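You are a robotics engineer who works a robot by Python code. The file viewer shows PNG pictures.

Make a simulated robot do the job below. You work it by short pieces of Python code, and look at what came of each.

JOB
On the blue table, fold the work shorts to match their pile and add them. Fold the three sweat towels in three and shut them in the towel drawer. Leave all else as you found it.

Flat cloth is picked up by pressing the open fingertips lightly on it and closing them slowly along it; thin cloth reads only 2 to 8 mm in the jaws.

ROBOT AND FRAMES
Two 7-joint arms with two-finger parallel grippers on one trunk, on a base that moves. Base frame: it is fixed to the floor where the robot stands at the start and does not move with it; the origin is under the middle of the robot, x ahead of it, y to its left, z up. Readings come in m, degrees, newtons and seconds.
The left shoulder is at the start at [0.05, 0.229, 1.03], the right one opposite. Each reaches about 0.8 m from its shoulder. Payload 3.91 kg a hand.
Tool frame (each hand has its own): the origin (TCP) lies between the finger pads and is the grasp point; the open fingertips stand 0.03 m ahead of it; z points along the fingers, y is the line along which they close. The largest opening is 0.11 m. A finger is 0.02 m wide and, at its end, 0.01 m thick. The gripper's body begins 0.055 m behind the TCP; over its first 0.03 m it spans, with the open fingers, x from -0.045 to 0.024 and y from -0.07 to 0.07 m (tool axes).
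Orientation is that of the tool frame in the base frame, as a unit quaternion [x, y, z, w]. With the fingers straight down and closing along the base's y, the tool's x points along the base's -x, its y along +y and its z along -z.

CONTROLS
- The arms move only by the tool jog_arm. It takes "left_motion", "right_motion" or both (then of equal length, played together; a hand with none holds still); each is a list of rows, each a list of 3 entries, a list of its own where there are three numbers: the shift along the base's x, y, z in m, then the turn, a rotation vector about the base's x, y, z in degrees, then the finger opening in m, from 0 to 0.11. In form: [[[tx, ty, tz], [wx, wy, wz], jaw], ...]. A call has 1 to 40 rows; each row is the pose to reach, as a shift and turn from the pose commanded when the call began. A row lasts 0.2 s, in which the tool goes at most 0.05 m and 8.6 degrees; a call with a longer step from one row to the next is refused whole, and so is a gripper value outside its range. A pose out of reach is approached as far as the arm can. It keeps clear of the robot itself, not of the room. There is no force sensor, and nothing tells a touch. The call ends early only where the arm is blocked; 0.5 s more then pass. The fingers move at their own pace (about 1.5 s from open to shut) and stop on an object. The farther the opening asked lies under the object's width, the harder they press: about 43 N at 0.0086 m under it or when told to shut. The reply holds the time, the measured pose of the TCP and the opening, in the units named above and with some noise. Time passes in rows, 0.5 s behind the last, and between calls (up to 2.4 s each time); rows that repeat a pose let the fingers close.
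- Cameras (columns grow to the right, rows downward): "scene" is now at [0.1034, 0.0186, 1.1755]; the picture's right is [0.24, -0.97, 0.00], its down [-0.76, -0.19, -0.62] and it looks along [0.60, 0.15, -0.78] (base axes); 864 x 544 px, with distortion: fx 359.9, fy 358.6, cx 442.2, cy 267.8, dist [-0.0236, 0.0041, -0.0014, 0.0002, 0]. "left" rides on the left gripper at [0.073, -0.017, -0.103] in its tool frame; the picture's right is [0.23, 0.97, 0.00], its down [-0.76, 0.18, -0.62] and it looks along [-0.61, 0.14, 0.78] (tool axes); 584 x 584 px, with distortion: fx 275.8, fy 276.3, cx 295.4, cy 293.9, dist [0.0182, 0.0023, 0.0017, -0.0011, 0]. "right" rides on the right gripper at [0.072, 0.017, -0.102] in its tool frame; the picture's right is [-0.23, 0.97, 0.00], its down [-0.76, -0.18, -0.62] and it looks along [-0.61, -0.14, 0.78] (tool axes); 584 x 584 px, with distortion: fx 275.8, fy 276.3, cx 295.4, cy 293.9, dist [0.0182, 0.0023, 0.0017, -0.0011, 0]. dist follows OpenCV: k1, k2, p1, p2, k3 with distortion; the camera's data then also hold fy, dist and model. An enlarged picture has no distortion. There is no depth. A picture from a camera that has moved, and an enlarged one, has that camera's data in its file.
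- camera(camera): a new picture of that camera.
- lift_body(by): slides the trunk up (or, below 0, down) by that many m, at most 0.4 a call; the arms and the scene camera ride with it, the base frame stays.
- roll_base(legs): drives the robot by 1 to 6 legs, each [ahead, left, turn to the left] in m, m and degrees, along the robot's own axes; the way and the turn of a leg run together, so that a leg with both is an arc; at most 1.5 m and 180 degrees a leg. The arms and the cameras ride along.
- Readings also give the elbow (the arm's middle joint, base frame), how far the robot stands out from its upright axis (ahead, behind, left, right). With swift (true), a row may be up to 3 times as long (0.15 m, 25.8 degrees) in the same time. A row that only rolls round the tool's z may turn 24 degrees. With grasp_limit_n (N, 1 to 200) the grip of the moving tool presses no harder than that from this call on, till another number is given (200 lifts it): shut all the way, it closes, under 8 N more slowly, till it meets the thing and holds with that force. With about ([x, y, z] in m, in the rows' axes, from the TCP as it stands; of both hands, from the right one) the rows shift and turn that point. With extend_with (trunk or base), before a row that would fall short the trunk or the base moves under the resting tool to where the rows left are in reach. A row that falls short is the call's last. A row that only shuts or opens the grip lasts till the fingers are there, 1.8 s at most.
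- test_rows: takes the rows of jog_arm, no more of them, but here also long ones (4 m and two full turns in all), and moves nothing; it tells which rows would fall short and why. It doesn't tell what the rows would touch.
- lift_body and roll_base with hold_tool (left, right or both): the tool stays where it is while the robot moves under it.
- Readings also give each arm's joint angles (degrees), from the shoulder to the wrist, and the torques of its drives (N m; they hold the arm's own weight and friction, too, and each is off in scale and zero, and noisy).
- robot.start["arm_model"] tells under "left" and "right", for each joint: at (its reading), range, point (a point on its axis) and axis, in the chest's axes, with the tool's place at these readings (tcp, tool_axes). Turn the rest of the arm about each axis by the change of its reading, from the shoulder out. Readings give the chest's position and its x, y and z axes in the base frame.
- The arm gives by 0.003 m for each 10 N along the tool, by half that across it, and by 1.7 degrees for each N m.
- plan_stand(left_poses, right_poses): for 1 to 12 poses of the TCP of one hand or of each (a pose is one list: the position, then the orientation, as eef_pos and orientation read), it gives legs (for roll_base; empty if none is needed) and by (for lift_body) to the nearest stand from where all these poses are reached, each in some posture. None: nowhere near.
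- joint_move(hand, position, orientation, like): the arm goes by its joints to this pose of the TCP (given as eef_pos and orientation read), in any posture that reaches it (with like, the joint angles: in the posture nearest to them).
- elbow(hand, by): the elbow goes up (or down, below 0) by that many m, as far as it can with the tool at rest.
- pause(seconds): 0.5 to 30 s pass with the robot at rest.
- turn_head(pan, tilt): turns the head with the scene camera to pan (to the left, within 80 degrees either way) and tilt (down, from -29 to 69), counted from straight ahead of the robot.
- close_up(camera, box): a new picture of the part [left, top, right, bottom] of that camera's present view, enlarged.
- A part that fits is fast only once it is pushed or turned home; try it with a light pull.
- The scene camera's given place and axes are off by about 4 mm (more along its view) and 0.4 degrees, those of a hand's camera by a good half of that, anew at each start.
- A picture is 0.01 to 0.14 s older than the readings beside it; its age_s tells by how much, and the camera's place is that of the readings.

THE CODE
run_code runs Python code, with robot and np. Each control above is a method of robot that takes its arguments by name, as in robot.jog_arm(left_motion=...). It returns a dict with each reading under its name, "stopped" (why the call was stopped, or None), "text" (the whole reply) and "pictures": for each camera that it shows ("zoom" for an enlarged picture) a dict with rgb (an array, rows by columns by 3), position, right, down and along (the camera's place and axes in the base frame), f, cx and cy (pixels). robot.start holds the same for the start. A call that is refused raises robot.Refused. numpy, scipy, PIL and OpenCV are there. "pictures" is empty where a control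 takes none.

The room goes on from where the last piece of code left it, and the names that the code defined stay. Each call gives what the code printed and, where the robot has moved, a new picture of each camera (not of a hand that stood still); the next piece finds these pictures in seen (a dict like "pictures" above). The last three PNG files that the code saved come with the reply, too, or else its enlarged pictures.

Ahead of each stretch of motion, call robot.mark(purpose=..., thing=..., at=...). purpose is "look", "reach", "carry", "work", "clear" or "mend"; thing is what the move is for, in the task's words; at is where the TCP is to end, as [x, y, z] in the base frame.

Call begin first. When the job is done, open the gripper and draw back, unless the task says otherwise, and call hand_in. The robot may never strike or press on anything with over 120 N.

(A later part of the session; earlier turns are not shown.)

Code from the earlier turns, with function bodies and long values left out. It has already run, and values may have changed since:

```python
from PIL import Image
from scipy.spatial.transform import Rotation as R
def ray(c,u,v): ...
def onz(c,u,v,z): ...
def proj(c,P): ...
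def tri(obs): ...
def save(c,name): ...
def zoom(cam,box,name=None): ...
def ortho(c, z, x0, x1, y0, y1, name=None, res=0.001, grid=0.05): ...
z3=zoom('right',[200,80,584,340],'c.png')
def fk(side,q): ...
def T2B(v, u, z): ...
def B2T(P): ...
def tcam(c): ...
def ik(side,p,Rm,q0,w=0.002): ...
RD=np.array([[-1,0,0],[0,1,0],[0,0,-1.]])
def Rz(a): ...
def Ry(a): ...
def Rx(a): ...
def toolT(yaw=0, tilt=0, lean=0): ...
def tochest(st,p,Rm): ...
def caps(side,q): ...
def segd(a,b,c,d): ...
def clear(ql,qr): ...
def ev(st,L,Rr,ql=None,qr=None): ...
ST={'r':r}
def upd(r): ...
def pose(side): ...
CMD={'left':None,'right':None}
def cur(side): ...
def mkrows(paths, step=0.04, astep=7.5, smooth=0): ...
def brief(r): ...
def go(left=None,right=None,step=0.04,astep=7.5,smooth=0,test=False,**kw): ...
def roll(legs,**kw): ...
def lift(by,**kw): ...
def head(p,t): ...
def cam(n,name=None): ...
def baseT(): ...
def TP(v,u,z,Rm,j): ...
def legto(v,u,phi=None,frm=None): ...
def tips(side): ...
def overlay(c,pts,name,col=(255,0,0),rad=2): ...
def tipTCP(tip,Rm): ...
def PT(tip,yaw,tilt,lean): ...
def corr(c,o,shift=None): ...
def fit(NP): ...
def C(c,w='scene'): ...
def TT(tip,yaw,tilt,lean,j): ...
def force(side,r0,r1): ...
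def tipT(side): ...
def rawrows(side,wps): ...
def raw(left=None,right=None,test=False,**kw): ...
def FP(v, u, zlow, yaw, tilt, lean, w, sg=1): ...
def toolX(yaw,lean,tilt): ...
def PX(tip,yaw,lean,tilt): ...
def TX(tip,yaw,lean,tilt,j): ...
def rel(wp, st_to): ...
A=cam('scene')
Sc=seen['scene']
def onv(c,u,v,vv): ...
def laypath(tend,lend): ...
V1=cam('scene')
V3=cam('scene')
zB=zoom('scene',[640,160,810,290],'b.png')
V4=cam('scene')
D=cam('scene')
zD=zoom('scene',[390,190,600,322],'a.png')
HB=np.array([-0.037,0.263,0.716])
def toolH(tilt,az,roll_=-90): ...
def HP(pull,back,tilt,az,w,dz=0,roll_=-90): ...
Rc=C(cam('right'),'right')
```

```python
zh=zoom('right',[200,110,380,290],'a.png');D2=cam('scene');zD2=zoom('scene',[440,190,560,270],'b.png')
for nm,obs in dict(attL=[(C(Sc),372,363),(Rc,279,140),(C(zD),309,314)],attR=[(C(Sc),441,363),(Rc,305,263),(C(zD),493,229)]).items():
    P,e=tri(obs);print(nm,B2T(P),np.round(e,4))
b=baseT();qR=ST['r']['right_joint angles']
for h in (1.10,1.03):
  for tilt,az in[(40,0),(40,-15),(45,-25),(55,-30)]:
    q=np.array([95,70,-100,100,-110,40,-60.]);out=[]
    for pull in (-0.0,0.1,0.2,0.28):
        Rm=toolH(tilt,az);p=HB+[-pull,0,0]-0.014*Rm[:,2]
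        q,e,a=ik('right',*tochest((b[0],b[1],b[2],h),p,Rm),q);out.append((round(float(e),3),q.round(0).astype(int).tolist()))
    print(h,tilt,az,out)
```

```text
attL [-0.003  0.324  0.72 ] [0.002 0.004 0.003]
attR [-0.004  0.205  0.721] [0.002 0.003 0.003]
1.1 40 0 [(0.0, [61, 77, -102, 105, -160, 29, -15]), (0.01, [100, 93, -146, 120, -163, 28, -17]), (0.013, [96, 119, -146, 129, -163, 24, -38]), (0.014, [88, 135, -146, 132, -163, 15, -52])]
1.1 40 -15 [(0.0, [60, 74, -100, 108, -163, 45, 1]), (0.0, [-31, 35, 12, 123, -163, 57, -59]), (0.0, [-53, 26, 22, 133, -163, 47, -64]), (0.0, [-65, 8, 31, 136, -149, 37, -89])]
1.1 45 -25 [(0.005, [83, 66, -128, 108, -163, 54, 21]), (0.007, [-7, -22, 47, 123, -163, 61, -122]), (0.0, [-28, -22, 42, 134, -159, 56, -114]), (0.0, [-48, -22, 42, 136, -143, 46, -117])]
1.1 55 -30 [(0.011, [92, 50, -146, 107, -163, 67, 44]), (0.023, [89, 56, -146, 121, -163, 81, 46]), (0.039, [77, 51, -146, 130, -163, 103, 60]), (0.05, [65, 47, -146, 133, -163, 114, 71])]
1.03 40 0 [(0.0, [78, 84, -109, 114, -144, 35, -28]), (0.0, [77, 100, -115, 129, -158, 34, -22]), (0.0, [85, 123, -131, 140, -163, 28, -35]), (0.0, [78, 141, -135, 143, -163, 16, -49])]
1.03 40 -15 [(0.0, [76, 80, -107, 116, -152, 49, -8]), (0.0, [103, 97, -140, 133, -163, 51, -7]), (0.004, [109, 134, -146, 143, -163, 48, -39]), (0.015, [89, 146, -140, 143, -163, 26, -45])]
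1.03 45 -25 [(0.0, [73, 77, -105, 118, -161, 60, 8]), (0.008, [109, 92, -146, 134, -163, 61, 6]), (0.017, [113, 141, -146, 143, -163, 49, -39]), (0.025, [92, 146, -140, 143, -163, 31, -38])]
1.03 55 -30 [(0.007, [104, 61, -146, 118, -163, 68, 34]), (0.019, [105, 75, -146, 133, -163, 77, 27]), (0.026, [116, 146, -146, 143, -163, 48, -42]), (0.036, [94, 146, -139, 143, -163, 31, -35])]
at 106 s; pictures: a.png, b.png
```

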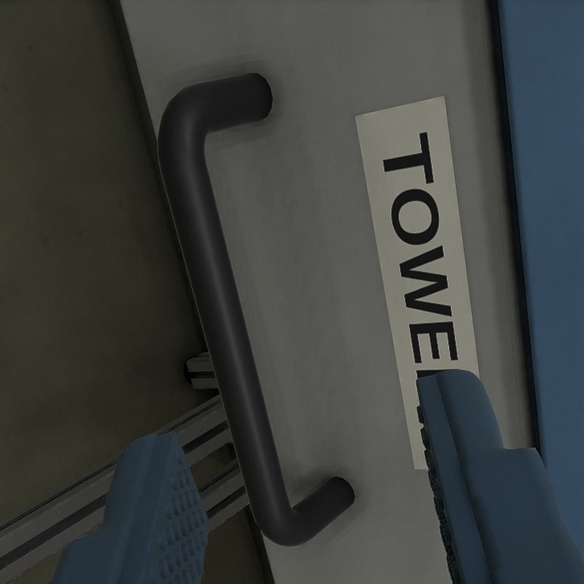

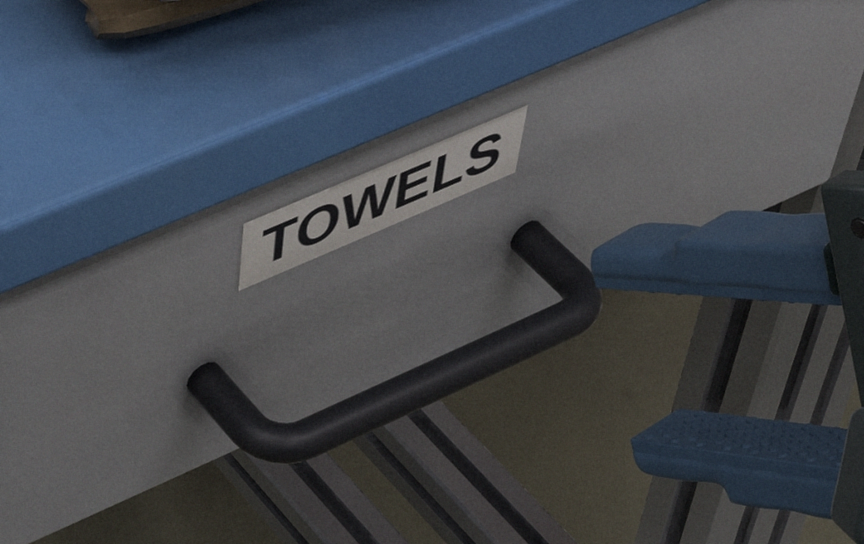

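```python
def onplane_line(c,px,vv): return onv(c,*px,vv)
print('att',B2T(tri([(C(zh,'right'),258,97),(C(zD2),203,378)])[0]),B2T(tri([(C(zh,'right'),340,492),(C(zD2),527,236)])[0]))
print('bar',B2T(tri([(C(zh,'right'),182,125),(C(zD2),275,444)])[0]),B2T(tri([(C(zh,'right'),277,525),(C(zD2),580,303)])[0]))
st=(b[0],b[1],b[2],1.1007)
for tilt,az in[(70,0),(60,0),(75,-10),(80,0)]:
    q=np.array([45,65,-75,110,-70,-25,-115.]);out=[]
    for pull,back in ((0,0.07),(0,0),(0.1,0),(0.2,0),(0.3,0)):
        Rm=toolH(tilt,az);p=HB+[-pull,0,0]-(0.014+back)*Rm[:,2]
        q,e,a=ik('right',*tochest(st,p,Rm),q);out.append((round(float(e),3),q.round(0).astype(int).tolist()))
    print(tilt,az,out)
```

```text
att [0.001 0.324 0.719] [-0.008  0.21   0.726]
bar [-0.032  0.321  0.719] [-0.036  0.212  0.722]
70 0 [(0.0, [27, 83, -90, 112, -60, -50, -131]), (0.0, [32, 74, -87, 100, -57, -43, -132]), (0.0, [24, 81, -93, 111, -66, -56, -127]), (0.0, [14, 85, -101, 115, -76, -71, -122]), (0.0, [4, 83, -110, 114, -85, -88, -120])]
60 0 [(0.0, [33, 87, -88, 118, -42, -39, -144]), (0.0, [37, 76, -87, 104, -38, -34, -147]), (0.0, [29, 86, -93, 116, -53, -45, -136]), (0.0, [20, 90, -102, 122, -68, -59, -127]), (0.0, [9, 89, -112, 121, -80, -76, -122])]
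75 -10 [(0.0, [24, 75, -88, 113, -54, -66, -137]), (0.0, [29, 69, -85, 100, -51, -57, -137]), (0.0, [20, 76, -91, 111, -59, -69, -131]), (0.0, [10, 79, -98, 115, -70, -83, -126]), (0.0, [0, 77, -105, 114, -79, -98, -123])]
80 0 [(0.0, [22, 77, -89, 104, -72, -62, -123]), (0.0, [28, 69, -86, 94, -70, -53, -123]), (0.0, [19, 76, -91, 104, -75, -67, -121]), (0.0, [9, 79, -98, 108, -82, -82, -119]), (0.0, [-1, 77, -105, 106, -89, -97, -119])]
at 106 s; pictures: none, as the robot has not moved
```

```python
HB=np.array([-0.035,0.264,0.719])
def jpath(side,qa,qb,st,n=11):
    for t in np.linspace(0,1,n):
        q=np.array(qa)*(1-t)+np.array(qb)*t;p,Rm,pts,ax=fk(side,q)
        f=lambda x:(Rz(st[2])@x+[st[0],st[1],st[3]]).round(3)
        print(round(t,1),'tip',f(p+0.03*Rm[:,2]),'wrist',f(pts[5]),'elbow',f(pts[3]))
Rm=toolH(70,0);p=HB-(0.014+0.10)*Rm[:,2]
qb,e,a=ik('right',*tochest(st,p,Rm),[27,83,-90,112,-60,-50,-131]);print(qb,e)
jpath('right',qR,qb,st)
```

```text
[  25.768   86.791  -91.025  117.322  -62.322  -53.312 -129.899] 2.4910307929976433e-06
0.0 tip [-0.105  0.269  0.797] wrist [-0.288  0.233  0.913] elbow [-0.548  0.146  1.038]
0.1 tip [-0.117  0.282  0.793] wrist [-0.293  0.225  0.913] elbow [-0.541  0.14   1.059]
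0.2 tip [-0.124  0.295  0.795] wrist [-0.295  0.22   0.911] elbow [-0.531  0.136  1.077]
0.3 tip [-0.127  0.307  0.799] wrist [-0.296  0.218  0.908] elbow [-0.518  0.132  1.091]
0.4 tip [-0.125  0.317  0.803] wrist [-0.296  0.218  0.902] elbow [-0.503  0.129  1.1  ]
0.5 tip [-0.12   0.322  0.807] wrist [-0.295  0.221  0.894] elbow [-0.487  0.126  1.105]
0.6 tip [-0.113  0.322  0.807] wrist [-0.296  0.227  0.883] elbow [-0.471  0.125  1.105]
0.7 tip [-0.106  0.317  0.803] wrist [-0.298  0.234  0.87 ] elbow [-0.457  0.124  1.101]
0.8 tip [-0.102  0.305  0.792] wrist [-0.303  0.243  0.855] elbow [-0.445  0.125  1.092]
0.9 tip [-0.103  0.287  0.773] wrist [-0.31   0.253  0.839] elbow [-0.436  0.125  1.081]
1.0 tip [-0.114  0.264  0.748] wrist [-0.321  0.264  0.823] elbow [-0.431  0.127  1.067]
at 106 s; pictures: none, as the robot has not moved
```

```python
def jmove(side,wp,like=None):
    p,Rm,j=wp;kw=dict(hand=side,position=[float(x) for x in p],orientation=[float(x) for x in R.from_matrix(Rm).as_quat()])
    if like is not None: kw['like']=[float(x) for x in like]
    r=upd(robot.joint_move(**kw));CMD[side]=None;brief(r);return r
robot.mark(purpose='reach',thing='towel drawer',at=[float(x) for x in HP(0,0,70,0,0.04)[0]])
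r=jmove('right',HP(0,0.08,70,0,0.04),like=qb)
Rc=C(cam('right'),'right')
overlay(Rc,[T2B(HB[0],u,HB[2]) for u in np.linspace(0.204,0.323,7)],'a.png')
t=go(right=[HP(0,0,70,0,0.04),HP(0.3,0,70,0,0.04)],test=True)
```

```text
t 109.6 stopped None base [0.1036, 0.6058, -13.0] chest z 1.1011 out [0.43, 0.3, 0.58, 0.6]
  left T [-0.123  0.864  0.991] w 0.0596 q [83.2, 72.6, -70.9, 131.3, -85.3, 69.7, -34.8] tq [7.56, 1.54, 5.35, -0.53, -0.05, -0.6, 0.04]
  right T [-0.124  0.264  0.751] w 0.0403 q [36.7, 83.8, -99.9, 114.1, -60.5, -51.9, -130.4] tq [5.82, 8.22, 2.86, 0.99, -0.52, -0.74, -0.07]
every row is in reach
at 110 s; pictures: scene, right, a.png
```

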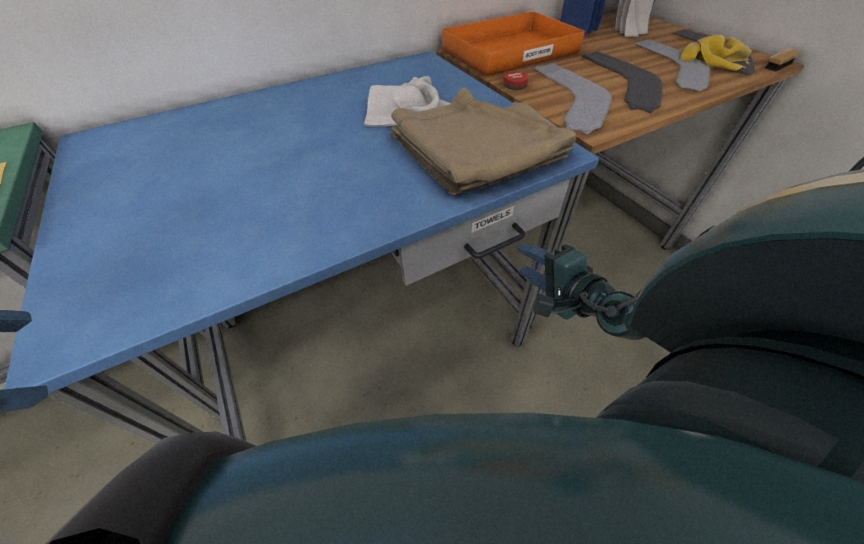

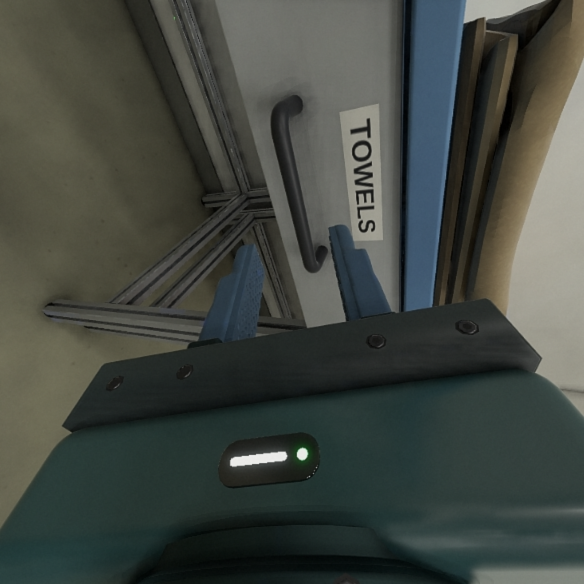

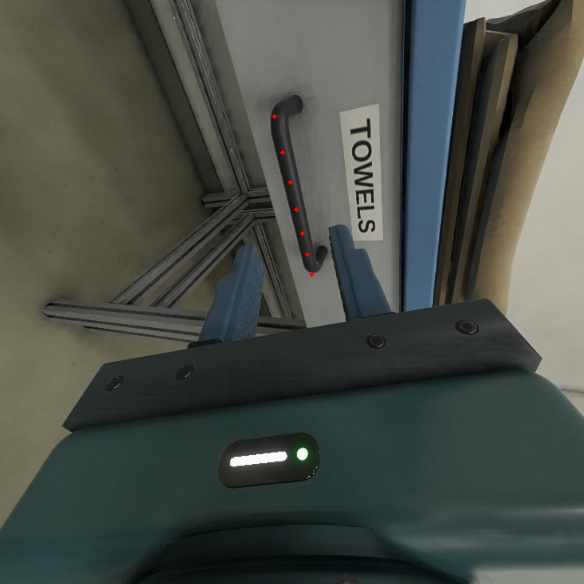

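```python
HB=np.array([-0.035,0.264,0.720])
r=go(right=[HP(0,0.02,70,0,0.038),HP(0,0.0,70,0,0.032)],step=[0.03,0.012])
r=raw(right=[HP(0,0,70,0,0.0)])
r0=ST['r']
robot.mark(purpose='work',thing='towel drawer',at=[float(x) for x in HP(0.26,0,70,0,0)[0]])
r=go(right=[HP(0.03,0,70,0,0.0)],step=0.01)
print(force('right',r0,r),B2T(pose('right')[0])-B2T(CMD['right'][0]) if CMD['right'] else None)
```

```text
t 110.8 stopped None base [0.1036, 0.6058, -13.0] chest z 1.1009 out [0.49, 0.3, 0.58, 0.58]
  left T [-0.123  0.864  0.991] w 0.0596 q [83.2, 72.6, -70.9, 131.3, -85.3, 69.7, -34.7] tq [7.98, 1.04, 5.5, -0.68, 0.0, -0.59, 0.02]
  right T [-0.048  0.264  0.726] w 0.0325 q [30.9, 73.5, -83.9, 100.7, -55.2, -41.8, -134.1] tq [6.22, 8.83, 5.02, 1.28, -0.34, -0.77, -0.09]
t 111.6 stopped None base [0.1036, 0.6058, -13.0] chest z 1.1009 out [0.48, 0.3, 0.58, 0.58]
  left T [-0.123  0.864  0.991] w 0.0596 q [83.2, 72.6, -70.9, 131.3, -85.3, 69.7, -34.8] tq [7.9, 1.51, 5.25, -0.74, 0.01, -0.54, 0.01]
  right T [-0.048  0.264  0.726] w 0.0118 q [30.9, 73.5, -83.9, 100.8, -55.2, -41.9, -134.1] tq [5.87, 8.24, 4.74, 0.94, -0.39, -0.55, 0.0]
t 112.6 stopped None base [0.1036, 0.6058, -13.0] chest z 1.1009 out [0.46, 0.3, 0.58, 0.59]
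  left T [-0.123  0.864  0.991] w 0.0596 q [83.2, 72.6, -70.9, 131.3, -85.3, 69.7, -34.8] tq [8.11, 1.37, 5.29, -0.85, -0.03, -0.56, 0.07]
  right T [-0.076  0.264  0.726] w 0.0115 q [27.8, 76.2, -84.8, 104.4, -58.0, -45.6, -132.2] tq [2.93, 8.22, 2.85, 1.67, -0.26, -0.29, 0.06]
[ 7.  -0.4 -0.9] [ 0.002 -0.     0.001]
at 113 s; pictures: scene, right
```

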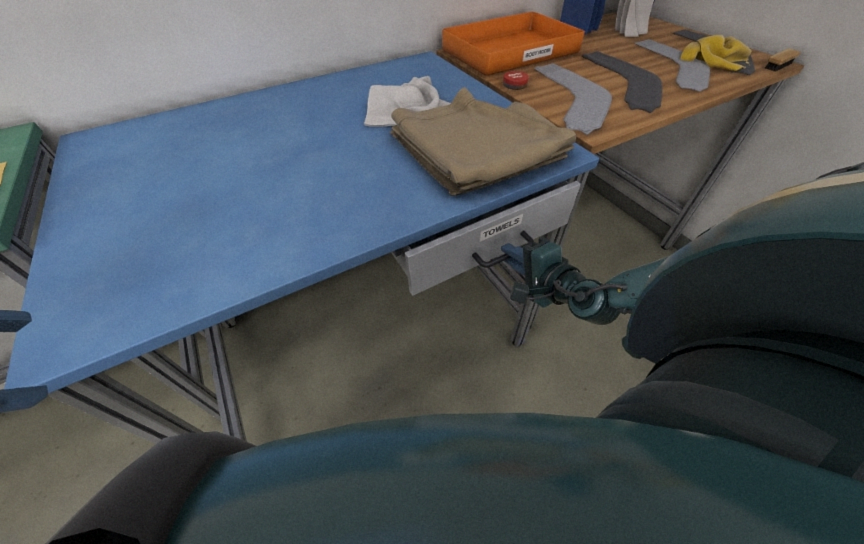

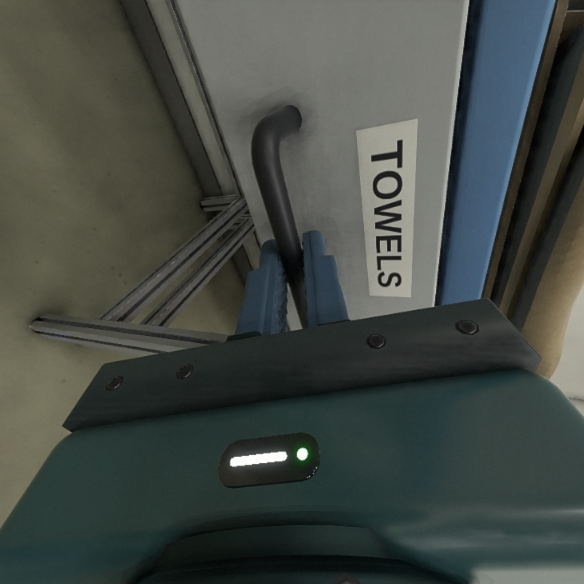

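```python
r=go(right=[HP(0.22,0,70,0,0.0)],step=0.022)
print(force('right',r0,r),B2T(pose('right')[0])-B2T(CMD['right'][0]) if CMD['right'] else None)
zD=zoom('scene',[380,170,680,400],'a.png')
```

```text
t 114.7 stopped None base [0.1036, 0.6059, -13.0] chest z 1.1009 out [0.44, 0.3, 0.58, 0.6]
  left T [-0.123  0.864  0.991] w 0.0596 q [83.2, 72.6, -70.8, 131.3, -85.3, 69.7, -34.8] tq [8.09, 1.42, 5.53, -0.69, 0.0, -0.58, 0.02]
  right T [-0.268  0.266  0.725] w 0.0115 q [7.3, 85.3, -96.9, 116.7, -78.0, -73.6, -122.7] tq [0.09, 11.47, 0.91, 1.27, 0.05, -1.16, -0.01]
[16.1  3.2 -7.3] [0.    0.001 0.001]
at 115 s; pictures: scene, right, a.png
```

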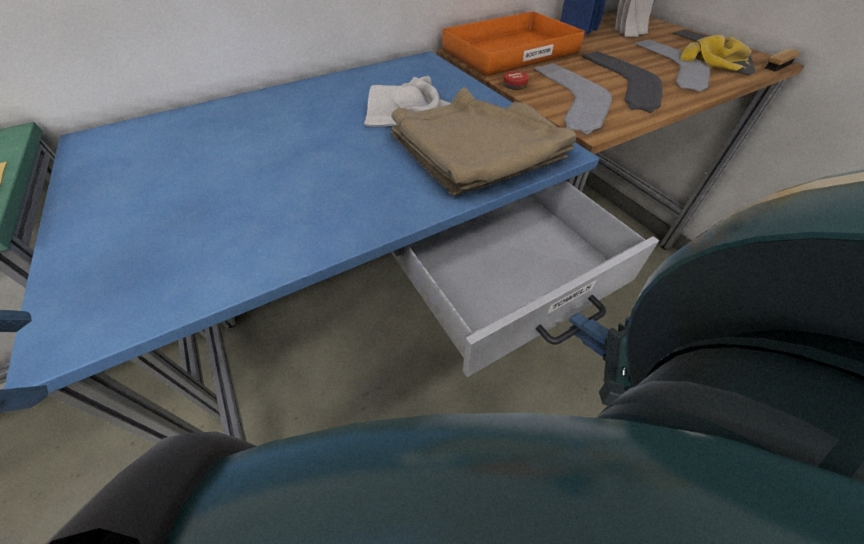

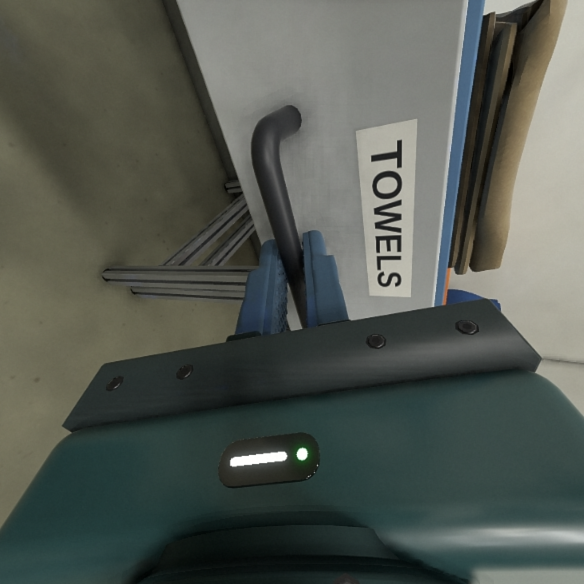

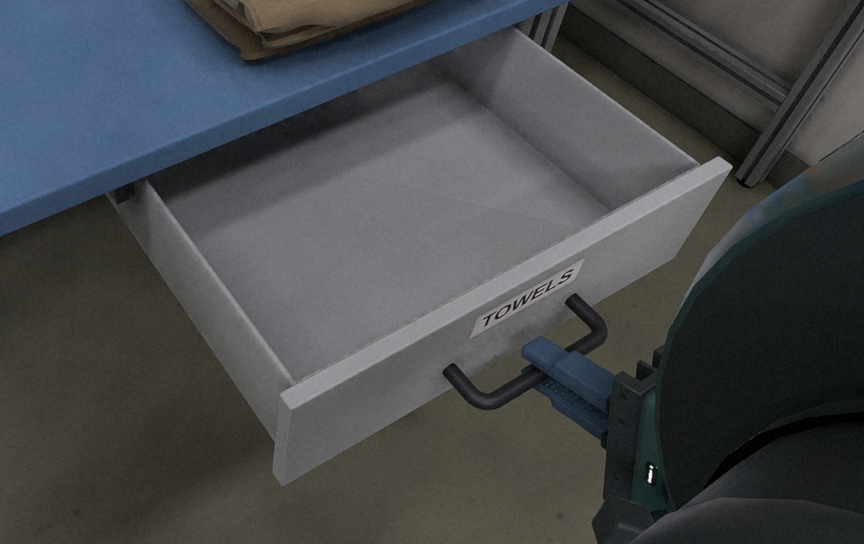

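```python
def bright(c,name,g=0.5):
    Image.fromarray((255*(c['rgb']/255.)**g).astype(np.uint8)).save(name)
z=zoom('scene',[390,180,580,290]);bright(z,'a.png',0.55)
z2_=zoom('scene',[350,65,470,140],'b.png')
z3_=zoom('scene',[660,20,800,90],'c.png')
for p in [(430,62),(185,160),(165,195)]: print(B2T(onz(C(zD),*p,0.69)))
```

```text
[0.078 0.087 0.69 ]
[0.085 0.372 0.69 ]
[0.056 0.409 0.69 ]
at 115 s; pictures: a.png, b.png, c.png
```

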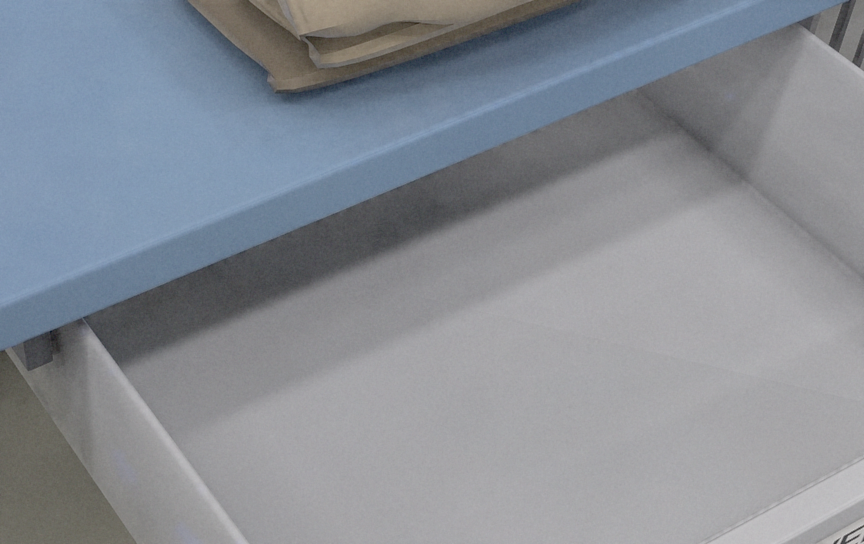

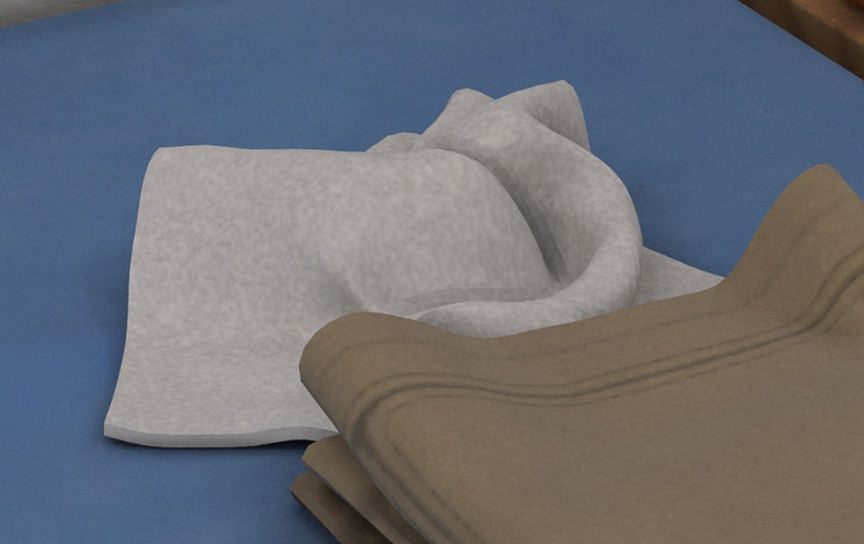

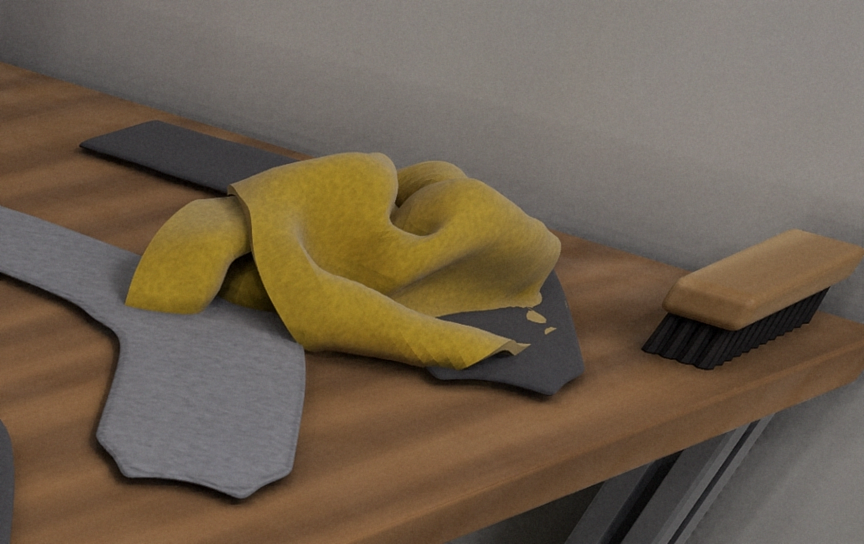

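```python
def w(c,p,z): return B2T(onz(C(c),*p,z))[:2].round(2)
print('bench legs',w(V4,(475,328),0),w(V4,(738,382),0),'chest wheel',w(V4,(455,310),0),'machine foot',w(V4,(210,500),0),'green leg',w(V4,(795,480),0),'bin',w(V4,(775,372),0))
for z in(0.8,0.9): print('round table',z,[w(V4,p,z) for p in[(441,298),(420,330),(380,355),(310,378),(400,258)]])
print('white table',[w(zB,p,0.8) for p in[(212,385),(545,372),(160,320)]])
print('grey table legs',w(V3,(220,403),0),w(V3,(357,394),0),'wall',w(V3,(100,530),0),w(V3,(400,330),0),'cell foot',w(V3,(497,478),0),w(V3,(545,470),0))
print('V1 wall floor',w(V1,(300,352),0),'round',[w(V1,p,0.85) for p in[(146,348),(100,400),(20,455)]])
Image.fromarray(V4['rgb'][120:330,150:480]).resize((990,630),Image.LANCZOS).save('a.png')
```

```text
bench legs [-1.56  3.  ] [0.29 3.03] chest wheel [-1.88  3.29] machine foot [-1.9   0.92] green leg [0.34 2.19] bin [0.55 3.29]
round table 0.8 [array([-1.18,  1.65]), array([-1.09,  1.33]), array([-1.11,  1.13]), array([-1.21,  0.94]), array([-1.73,  2.16])]
round table 0.9 [array([-1.05,  1.42]), array([-0.99,  1.16]), array([-1.  ,  0.99]), array([-1.08,  0.83]), array([-1.51,  1.83])]
white table [array([-3.04,  2.42]), array([-3.07,  3.17]), array([-3.78,  2.89])]
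grey table legs [-2.66 -0.87] [-2.66 -0.03] wall [-1.81 -0.96] [-3.65  0.27] cell foot [-1.88  0.69] [-1.89  0.93]
V1 wall floor [-1.06  3.37] round [array([-1.14,  1.58]), array([-1.06,  1.25]), array([-1.08,  1.05])]
at 115 s; pictures: a.png
```

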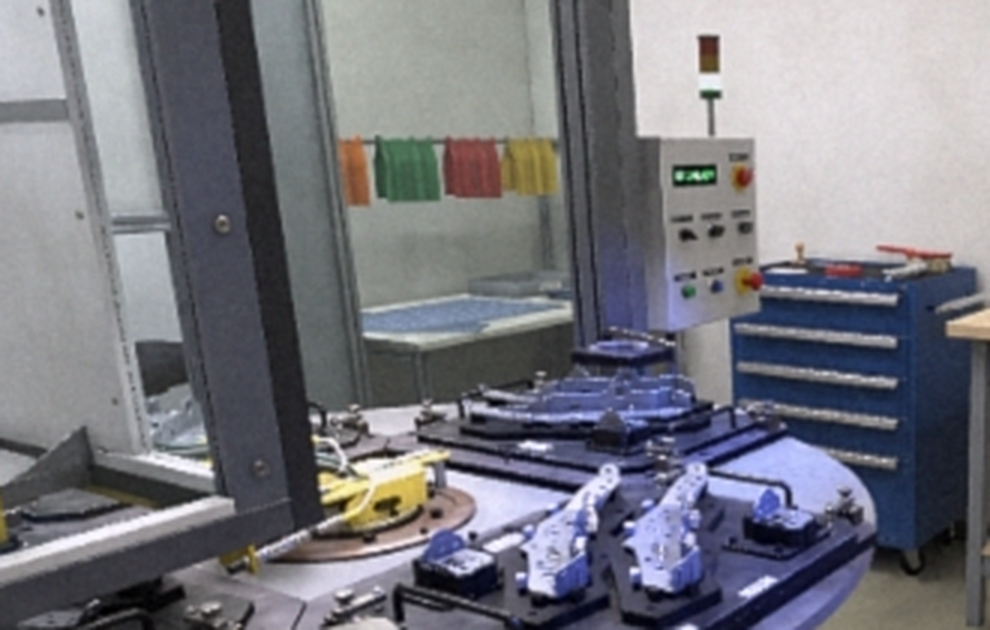

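```python
robot.mark(purpose='clear',thing='towel drawer',at=[float(x) for x in T2B(-0.2,0.42,0.98)])
pth=[HP(0.22,0,70,0,0.035),HP(0.22,0.045,70,0,0.045),HP(0.22,0.06,60,0,0.05,0.05),HP(0.19,0.06,45,0,0.06,0.13)]
t=go(right=pth,test=True)
st=(b[0],b[1],b[2],1.1009);q=np.array(ST['r']['right_joint angles'])
for wp in pth[1:]:
    q,e,a=ik('right',*tochest(st,B2T(wp[0]),Rz(14)@wp[1]),q);print(q.round(0),e)
goal=TX([-0.12,0.46,0.96],-90,20,10,0.06)
qg,e,a=ik('right',*tochest(st,B2T(goal[0]),Rz(14)@goal[1]),[70,60,-70,125,-85,60,-45]);print(qg,e)
jpath('right',q,qg,st)
```

```text
right hand would fall short: row 5, 6 (row 5: joint 4 at its end (1 is at the shoulder); short by 0.032 m and 5.0 degrees; the last pose is in reach with the trunk moved by 0.1 m; with extend_with the robot looks for a place from which the rows are in reach)
[   3.   88. -101.  119.  -83.  -80. -122.] 3.0724073090078983e-06
[   1.  107.  -99.  136.  -80.  -70. -122.] 9.289765190070037e-06
[ -7. 141. -77. 143. -85. -45. -88.] 0.024498606149720107
[ 80.635  70.935 -66.056 127.299 -80.534  81.697 -34.085] 6.786029861201429e-06
0.0 tip [-0.251  0.245  0.874] wrist [-0.408  0.22   1.026] elbow [-0.416  0.225  1.327]
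0.1 tip [-0.243  0.262  0.85 ] wrist [-0.391  0.223  1.008] elbow [-0.449  0.198  1.302]
0.2 tip [-0.229  0.285  0.832] wrist [-0.367  0.229  0.994] elbow [-0.473  0.175  1.27 ]
0.3 tip [-0.211  0.314  0.822] wrist [-0.338  0.239  0.985] elbow [-0.487  0.156  1.233]
0.4 tip [-0.192  0.344  0.82 ] wrist [-0.305  0.251  0.985] elbow [-0.49   0.141  1.195]
0.5 tip [-0.174  0.374  0.827] wrist [-0.27   0.267  0.993] elbow [-0.482  0.131  1.158]
0.6 tip [-0.157  0.402  0.841] wrist [-0.236  0.286  1.01 ] elbow [-0.463  0.126  1.126]
0.7 tip [-0.143  0.425  0.863] wrist [-0.205  0.307  1.037] elbow [-0.436  0.125  1.102]
0.8 tip [-0.132  0.443  0.89 ] wrist [-0.18   0.331  1.073] elbow [-0.402  0.129  1.087]
0.9 tip [-0.124  0.455  0.922] wrist [-0.163  0.357  1.116] elbow [-0.366  0.137  1.083]
1.0 tip [-0.12  0.46  0.96] wrist [-0.156  0.385  1.164] elbow [-0.329  0.15   1.09 ]
at 115 s; pictures: scene
```

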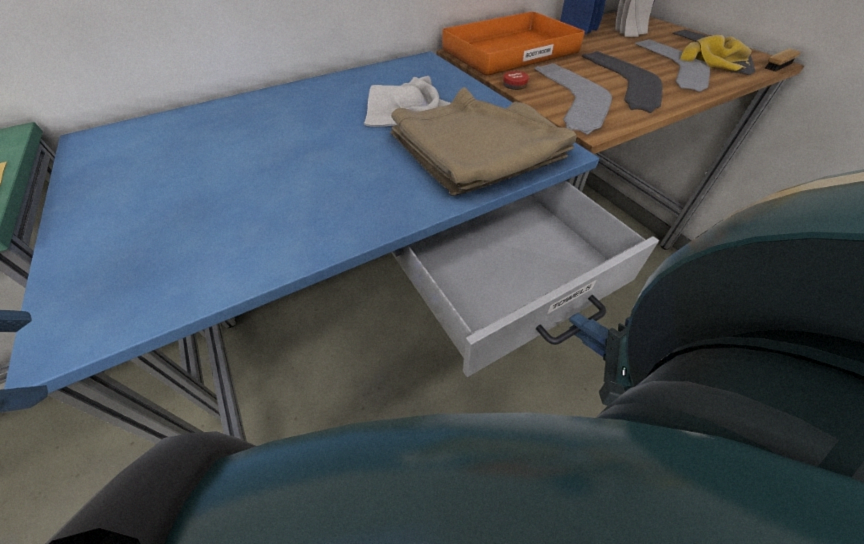

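```python
r=raw(right=[HP(0.22,0,70,0,0.035)])
r=go(right=[HP(0.235,0.045,70,0,0.045,-0.005)],step=0.025)
if not r['stopped']:
    robot.mark(purpose='look',thing='sweat towels',at=[float(x) for x in T2B(-0.25,1.15,0.74)])
    head(0,33)
    l1=legto(-0.53,1.0,0);l2=legto(-0.40,1.55,0,frm=np.array([-0.53,1.0,0]))
    r=roll([l1,l2]);print(baseT())
    G=cam('scene')
```

```text
t 115.5 stopped None base [0.1036, 0.6058, -13.0] chest z 1.1009 out [0.44, 0.3, 0.58, 0.6]
  left T [-0.123  0.864  0.991] w 0.0596 q [83.2, 72.6, -70.9, 131.3, -85.3, 69.7, -34.8] tq [7.87, 1.43, 5.54, -0.87, -0.02, -0.56, 0.03]
  right T [-0.268  0.264  0.726] w 0.0347 q [7.4, 85.9, -96.8, 117.1, -77.5, -72.8, -122.9] tq [1.4, 10.33, 1.75, 1.63, -0.42, -0.75, -0.06]
t 116.6 stopped None base [0.1036, 0.6058, -13.0] chest z 1.1009 out [0.44, 0.3, 0.58, 0.6]
  left T [-0.123  0.864  0.991] w 0.0596 q [83.2, 72.6, -70.9, 131.3, -85.3, 69.7, -34.8] tq [7.94, 1.42, 5.43, -0.92, -0.02, -0.54, 0.0]
  right T [-0.325  0.264  0.736] w 0.0445 q [1.1, 86.8, -101.4, 118.2, -83.6, -82.2, -121.1] tq [-0.4, 9.57, 0.11, 1.38, -0.5, -0.89, 0.02]
t 126.4 stopped None base [0.4215, 1.4344, -14.5] chest z 1.101 out [0.44, 0.3, 0.58, 0.6]
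  left T [-0.009  1.742  0.991] w 0.0596 q [83.2, 72.6, -70.9, 131.3, -85.3, 69.7, -34.8] tq [8.12, 0.98, 5.21, -0.81, -0.04, -0.53, 0.05]
  right T [-0.222  1.145  0.736] w 0.0445 q [1.1, 86.7, -101.4, 118.2, -83.6, -82.2, -121.1] tq [-0.38, 10.05, 0.33, 1.71, -0.52, -0.85, 0.04]
[-0.398  1.544 -0.5  ]
at 126 s; pictures: scene, right, left
```

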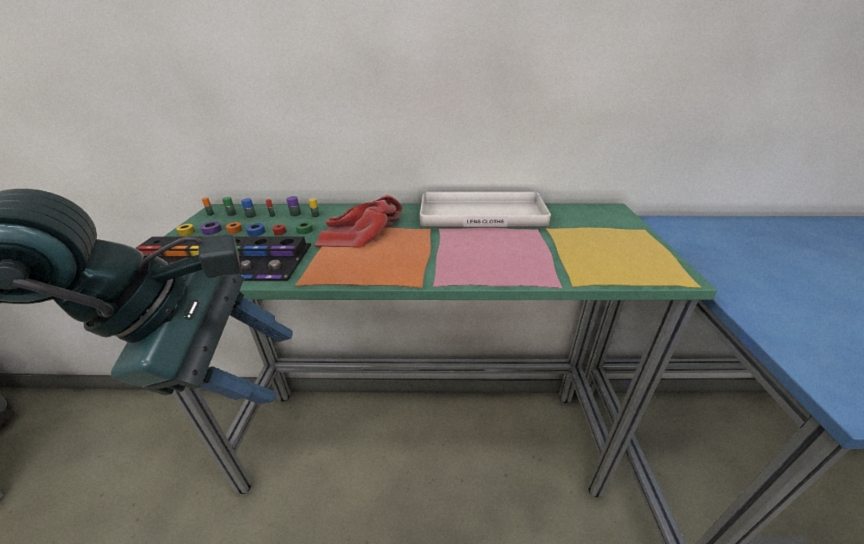

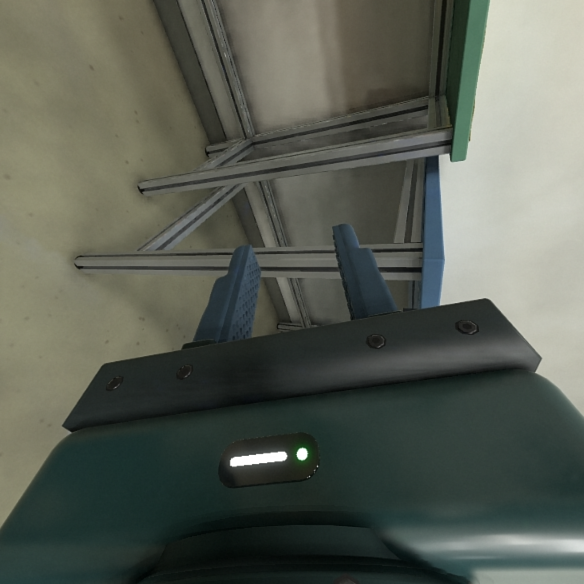

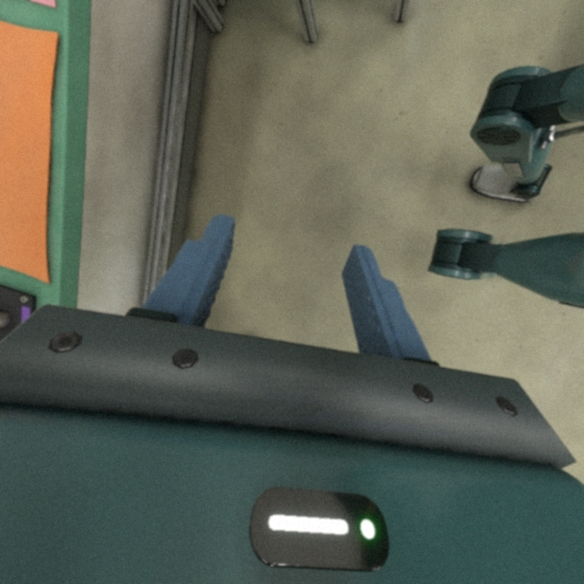

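```python
zg1=zoom('scene',[290,180,570,310],'a.png');zg2=zoom('scene',[490,205,630,300],'b.png');zg3=zoom('scene',[300,180,440,270],'c.png')
print('green height',[B2T(x) if i==0 else x for i,x in enumerate(tri([(C(G),715,291),(C(A),176,218)]))])
print([B2T(onz(C(G),*p,0.82)).round(3) for p in[(434,286),(561,287),(538,229),(439,229)]])
```

```text
green height [array([0.289, 1.017, 0.847]), [0.002042932461337277, 0.0020429324613375206]]
[array([0.351, 1.567, 0.82 ]), array([0.346, 1.3  , 0.82 ]), array([0.616, 1.288, 0.82 ]), array([0.617, 1.558, 0.82 ])]
at 126 s; pictures: a.png, b.png, c.png
```

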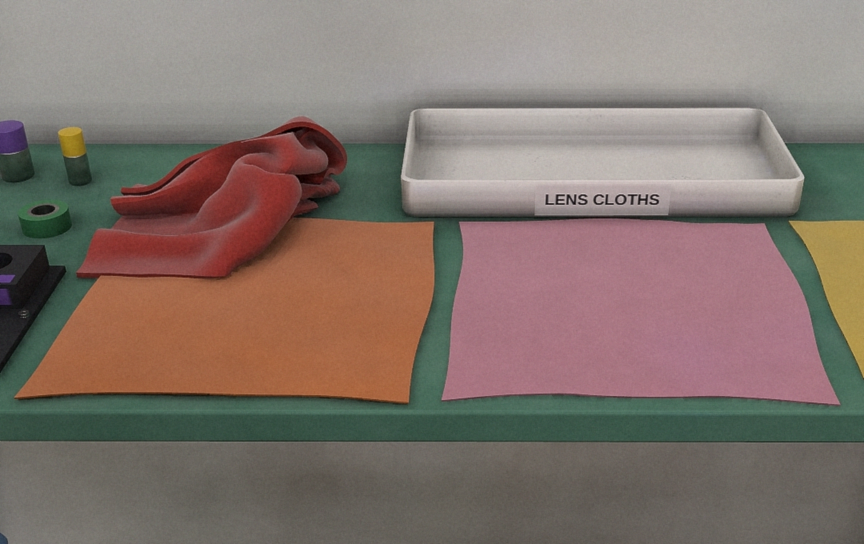

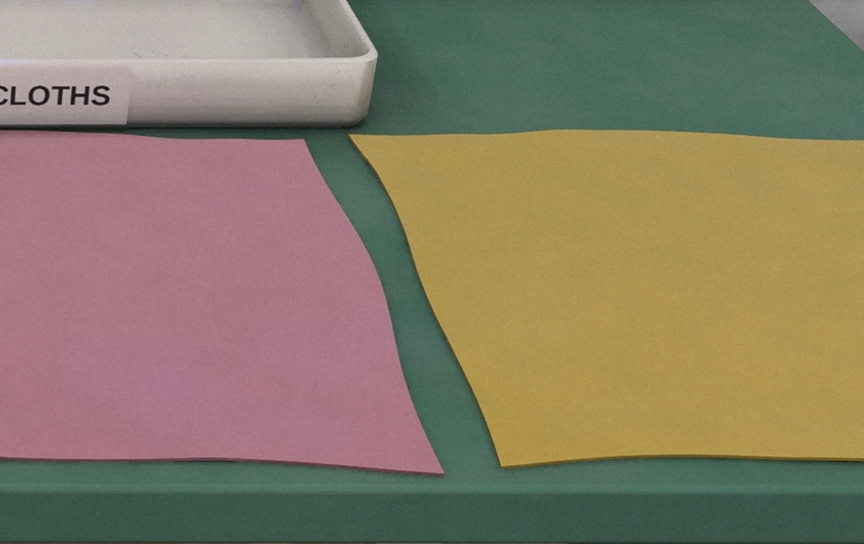

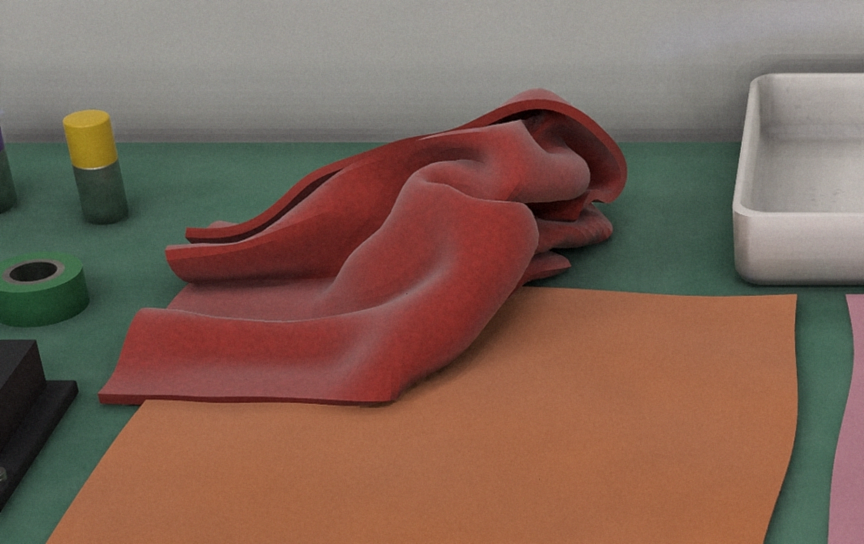

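```python
robot.mark(purpose='look',thing='sweat towels',at=[float(x) for x in T2B(-0.2,2.5,0.74)])
head(72,12)
r=roll([legto(-0.55,2.25,105)]);print(baseT())
V5=cam('scene')
```

```text
t 134.4 stopped None base [0.4448, 2.1552, 90.2] chest z 1.1011 out [0.44, 0.3, 0.58, 0.6]
  left T [-0.836  2.576  0.991] w 0.0596 q [83.2, 72.6, -70.9, 131.3, -85.3, 69.7, -34.8] tq [8.23, 0.91, 5.6, -0.81, -0.09, -0.52, 0.08]
  right T [-0.205  2.52   0.736] w 0.0445 q [1.1, 86.7, -101.4, 118.2, -83.6, -82.2, -121.1] tq [-0.48, 9.97, 0.54, 1.51, -0.51, -0.85, 0.01]
[ -0.55    2.249 104.2  ]
at 134 s; pictures: scene, right, left
```

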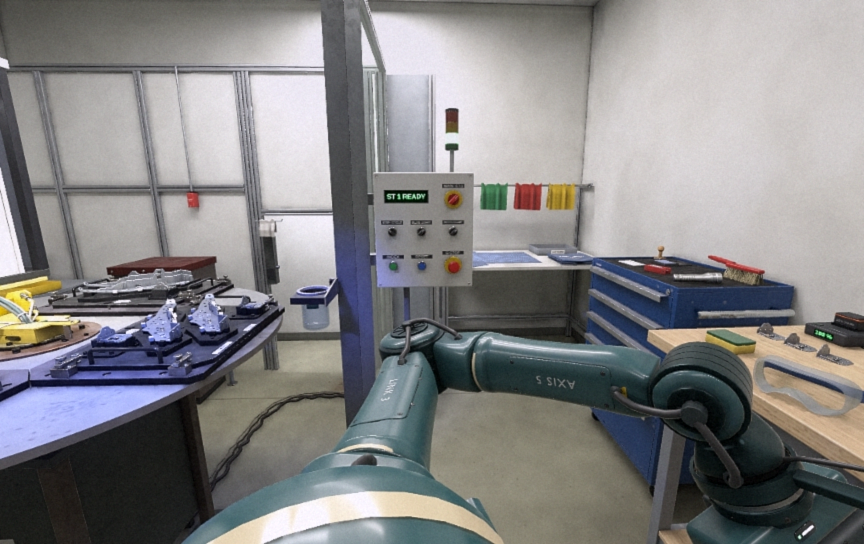

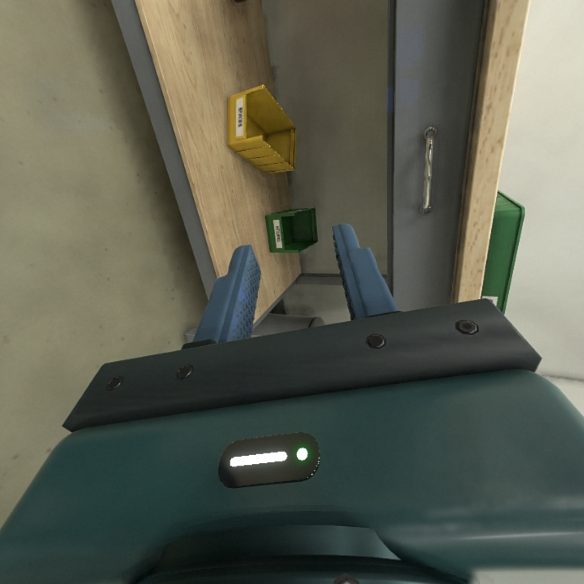

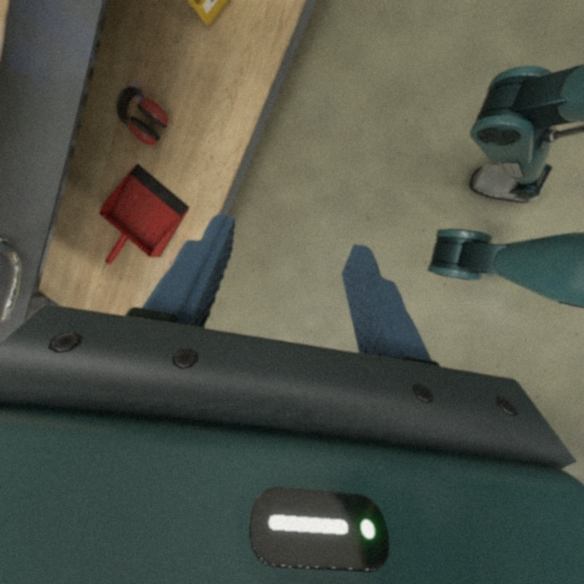

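```python
zE1=zoom('scene',[455,170,625,290],'a.png');zE2=zoom('scene',[20,150,330,345],'b.png');zE3=zoom('scene',[470,175,600,220],'c.png')
```

```text
at 134 s; pictures: a.png, b.png, c.png
```

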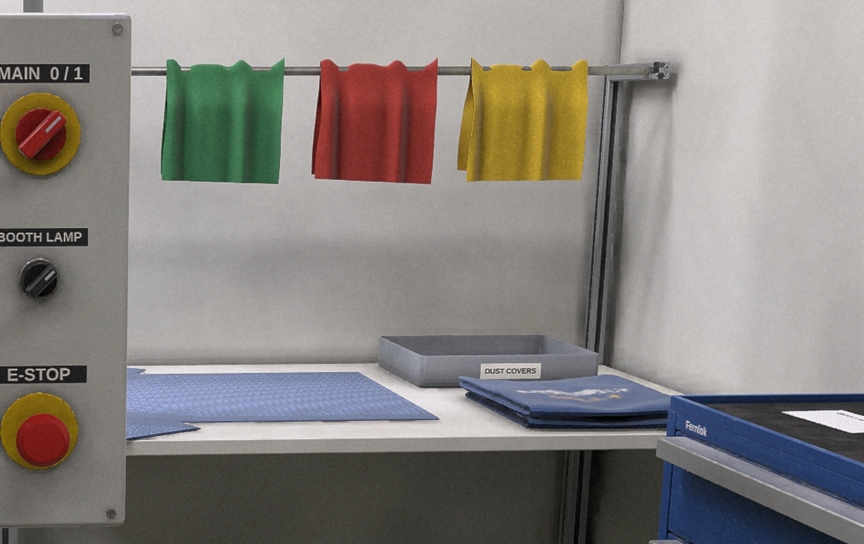

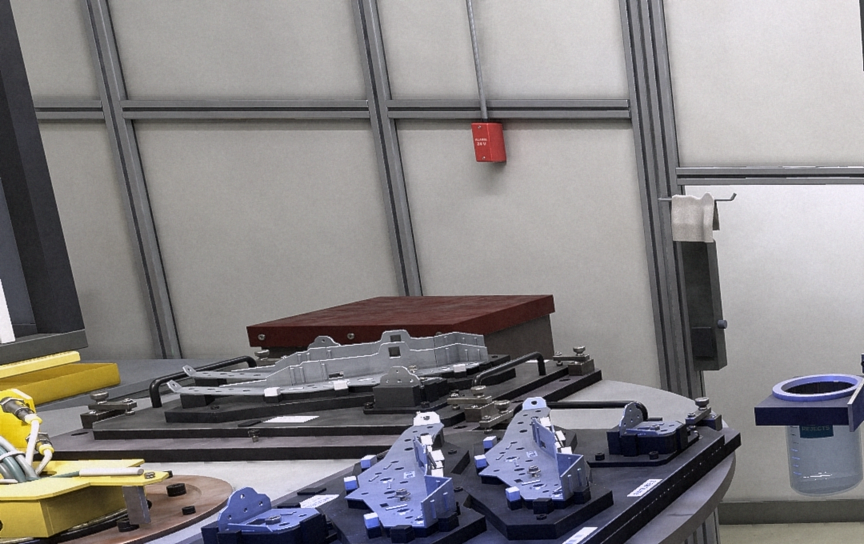

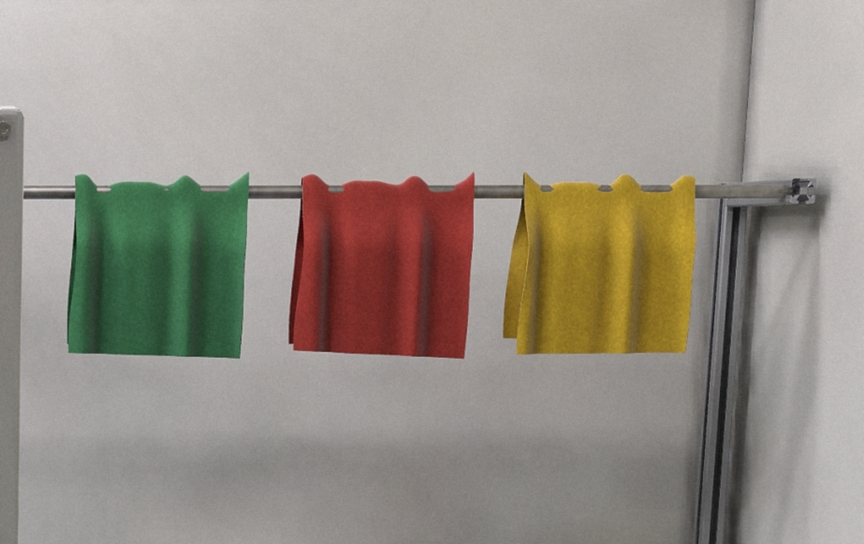

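```python
robot.mark(purpose='look',thing='sweat towels',at=[float(x) for x in T2B(-0.35,1.2,0.74)])
head(-58,30)
r=roll([legto(-0.47,1.62,0)]);print(baseT())
V6=cam('scene')
```

```text
t 142.1 stopped None base [0.3611, 1.5312, -16.3] chest z 1.101 out [0.44, 0.3, 0.58, 0.6]
  left T [-0.086  1.806  0.991] w 0.0596 q [83.2, 72.6, -70.9, 131.3, -85.3, 69.8, -34.7] tq [7.78, 1.77, 5.5, -0.95, 0.06, -0.66, -0.03]
  right T [-0.319  1.217  0.736] w 0.0445 q [1.1, 86.7, -101.4, 118.2, -83.6, -82.2, -121.1] tq [-0.16, 9.86, 0.7, 1.98, -0.42, -0.81, 0.03]
[-0.48   1.623 -2.3  ]
at 142 s; pictures: scene, right, left
```

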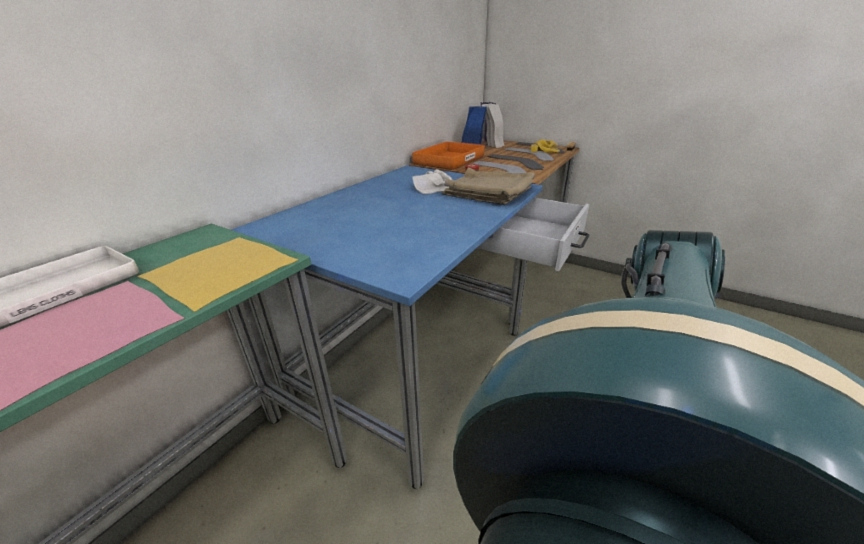

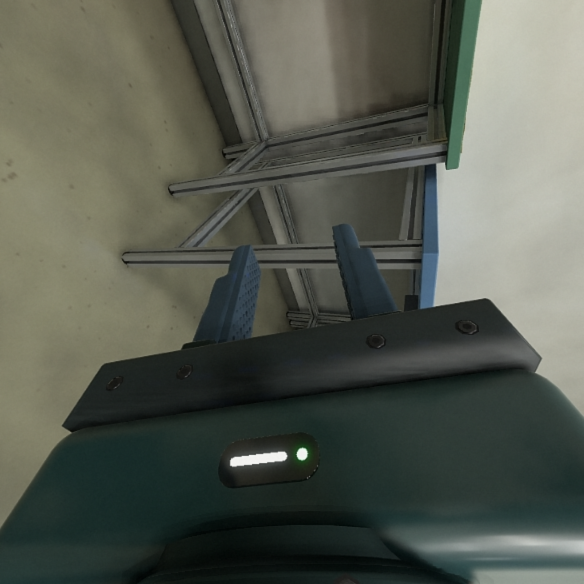

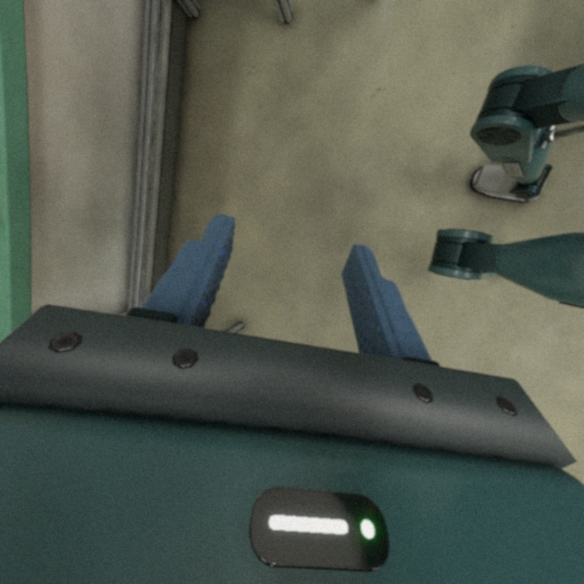

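```python
zq=zoom('right',[370,250,470,350]);bright(zq,'a.png',0.6)
zq2=zoom('scene',[400,150,610,290]);bright(zq2,'b.png',0.7)
def onu(c,px,uu):
    o,d=ray(tcam(c),*px);return o+d*(uu-o[1])/d[1]
Rq=C(seen['right'],'right')
print([onu(Rq,p,0.45) for p in[(406,296),(417,296),(406,309)]])
print([onu(C(V6),p,0.445) for p in[(480,247),(556,268)]])
```

```text
[array([0.472, 0.45 , 0.742]), array([0.474, 0.45 , 0.783]), array([0.398, 0.45 , 0.746])]
[array([0.075, 0.445, 0.682]), array([-0.204,  0.445,  0.673])]
at 142 s; pictures: a.png, b.png
```

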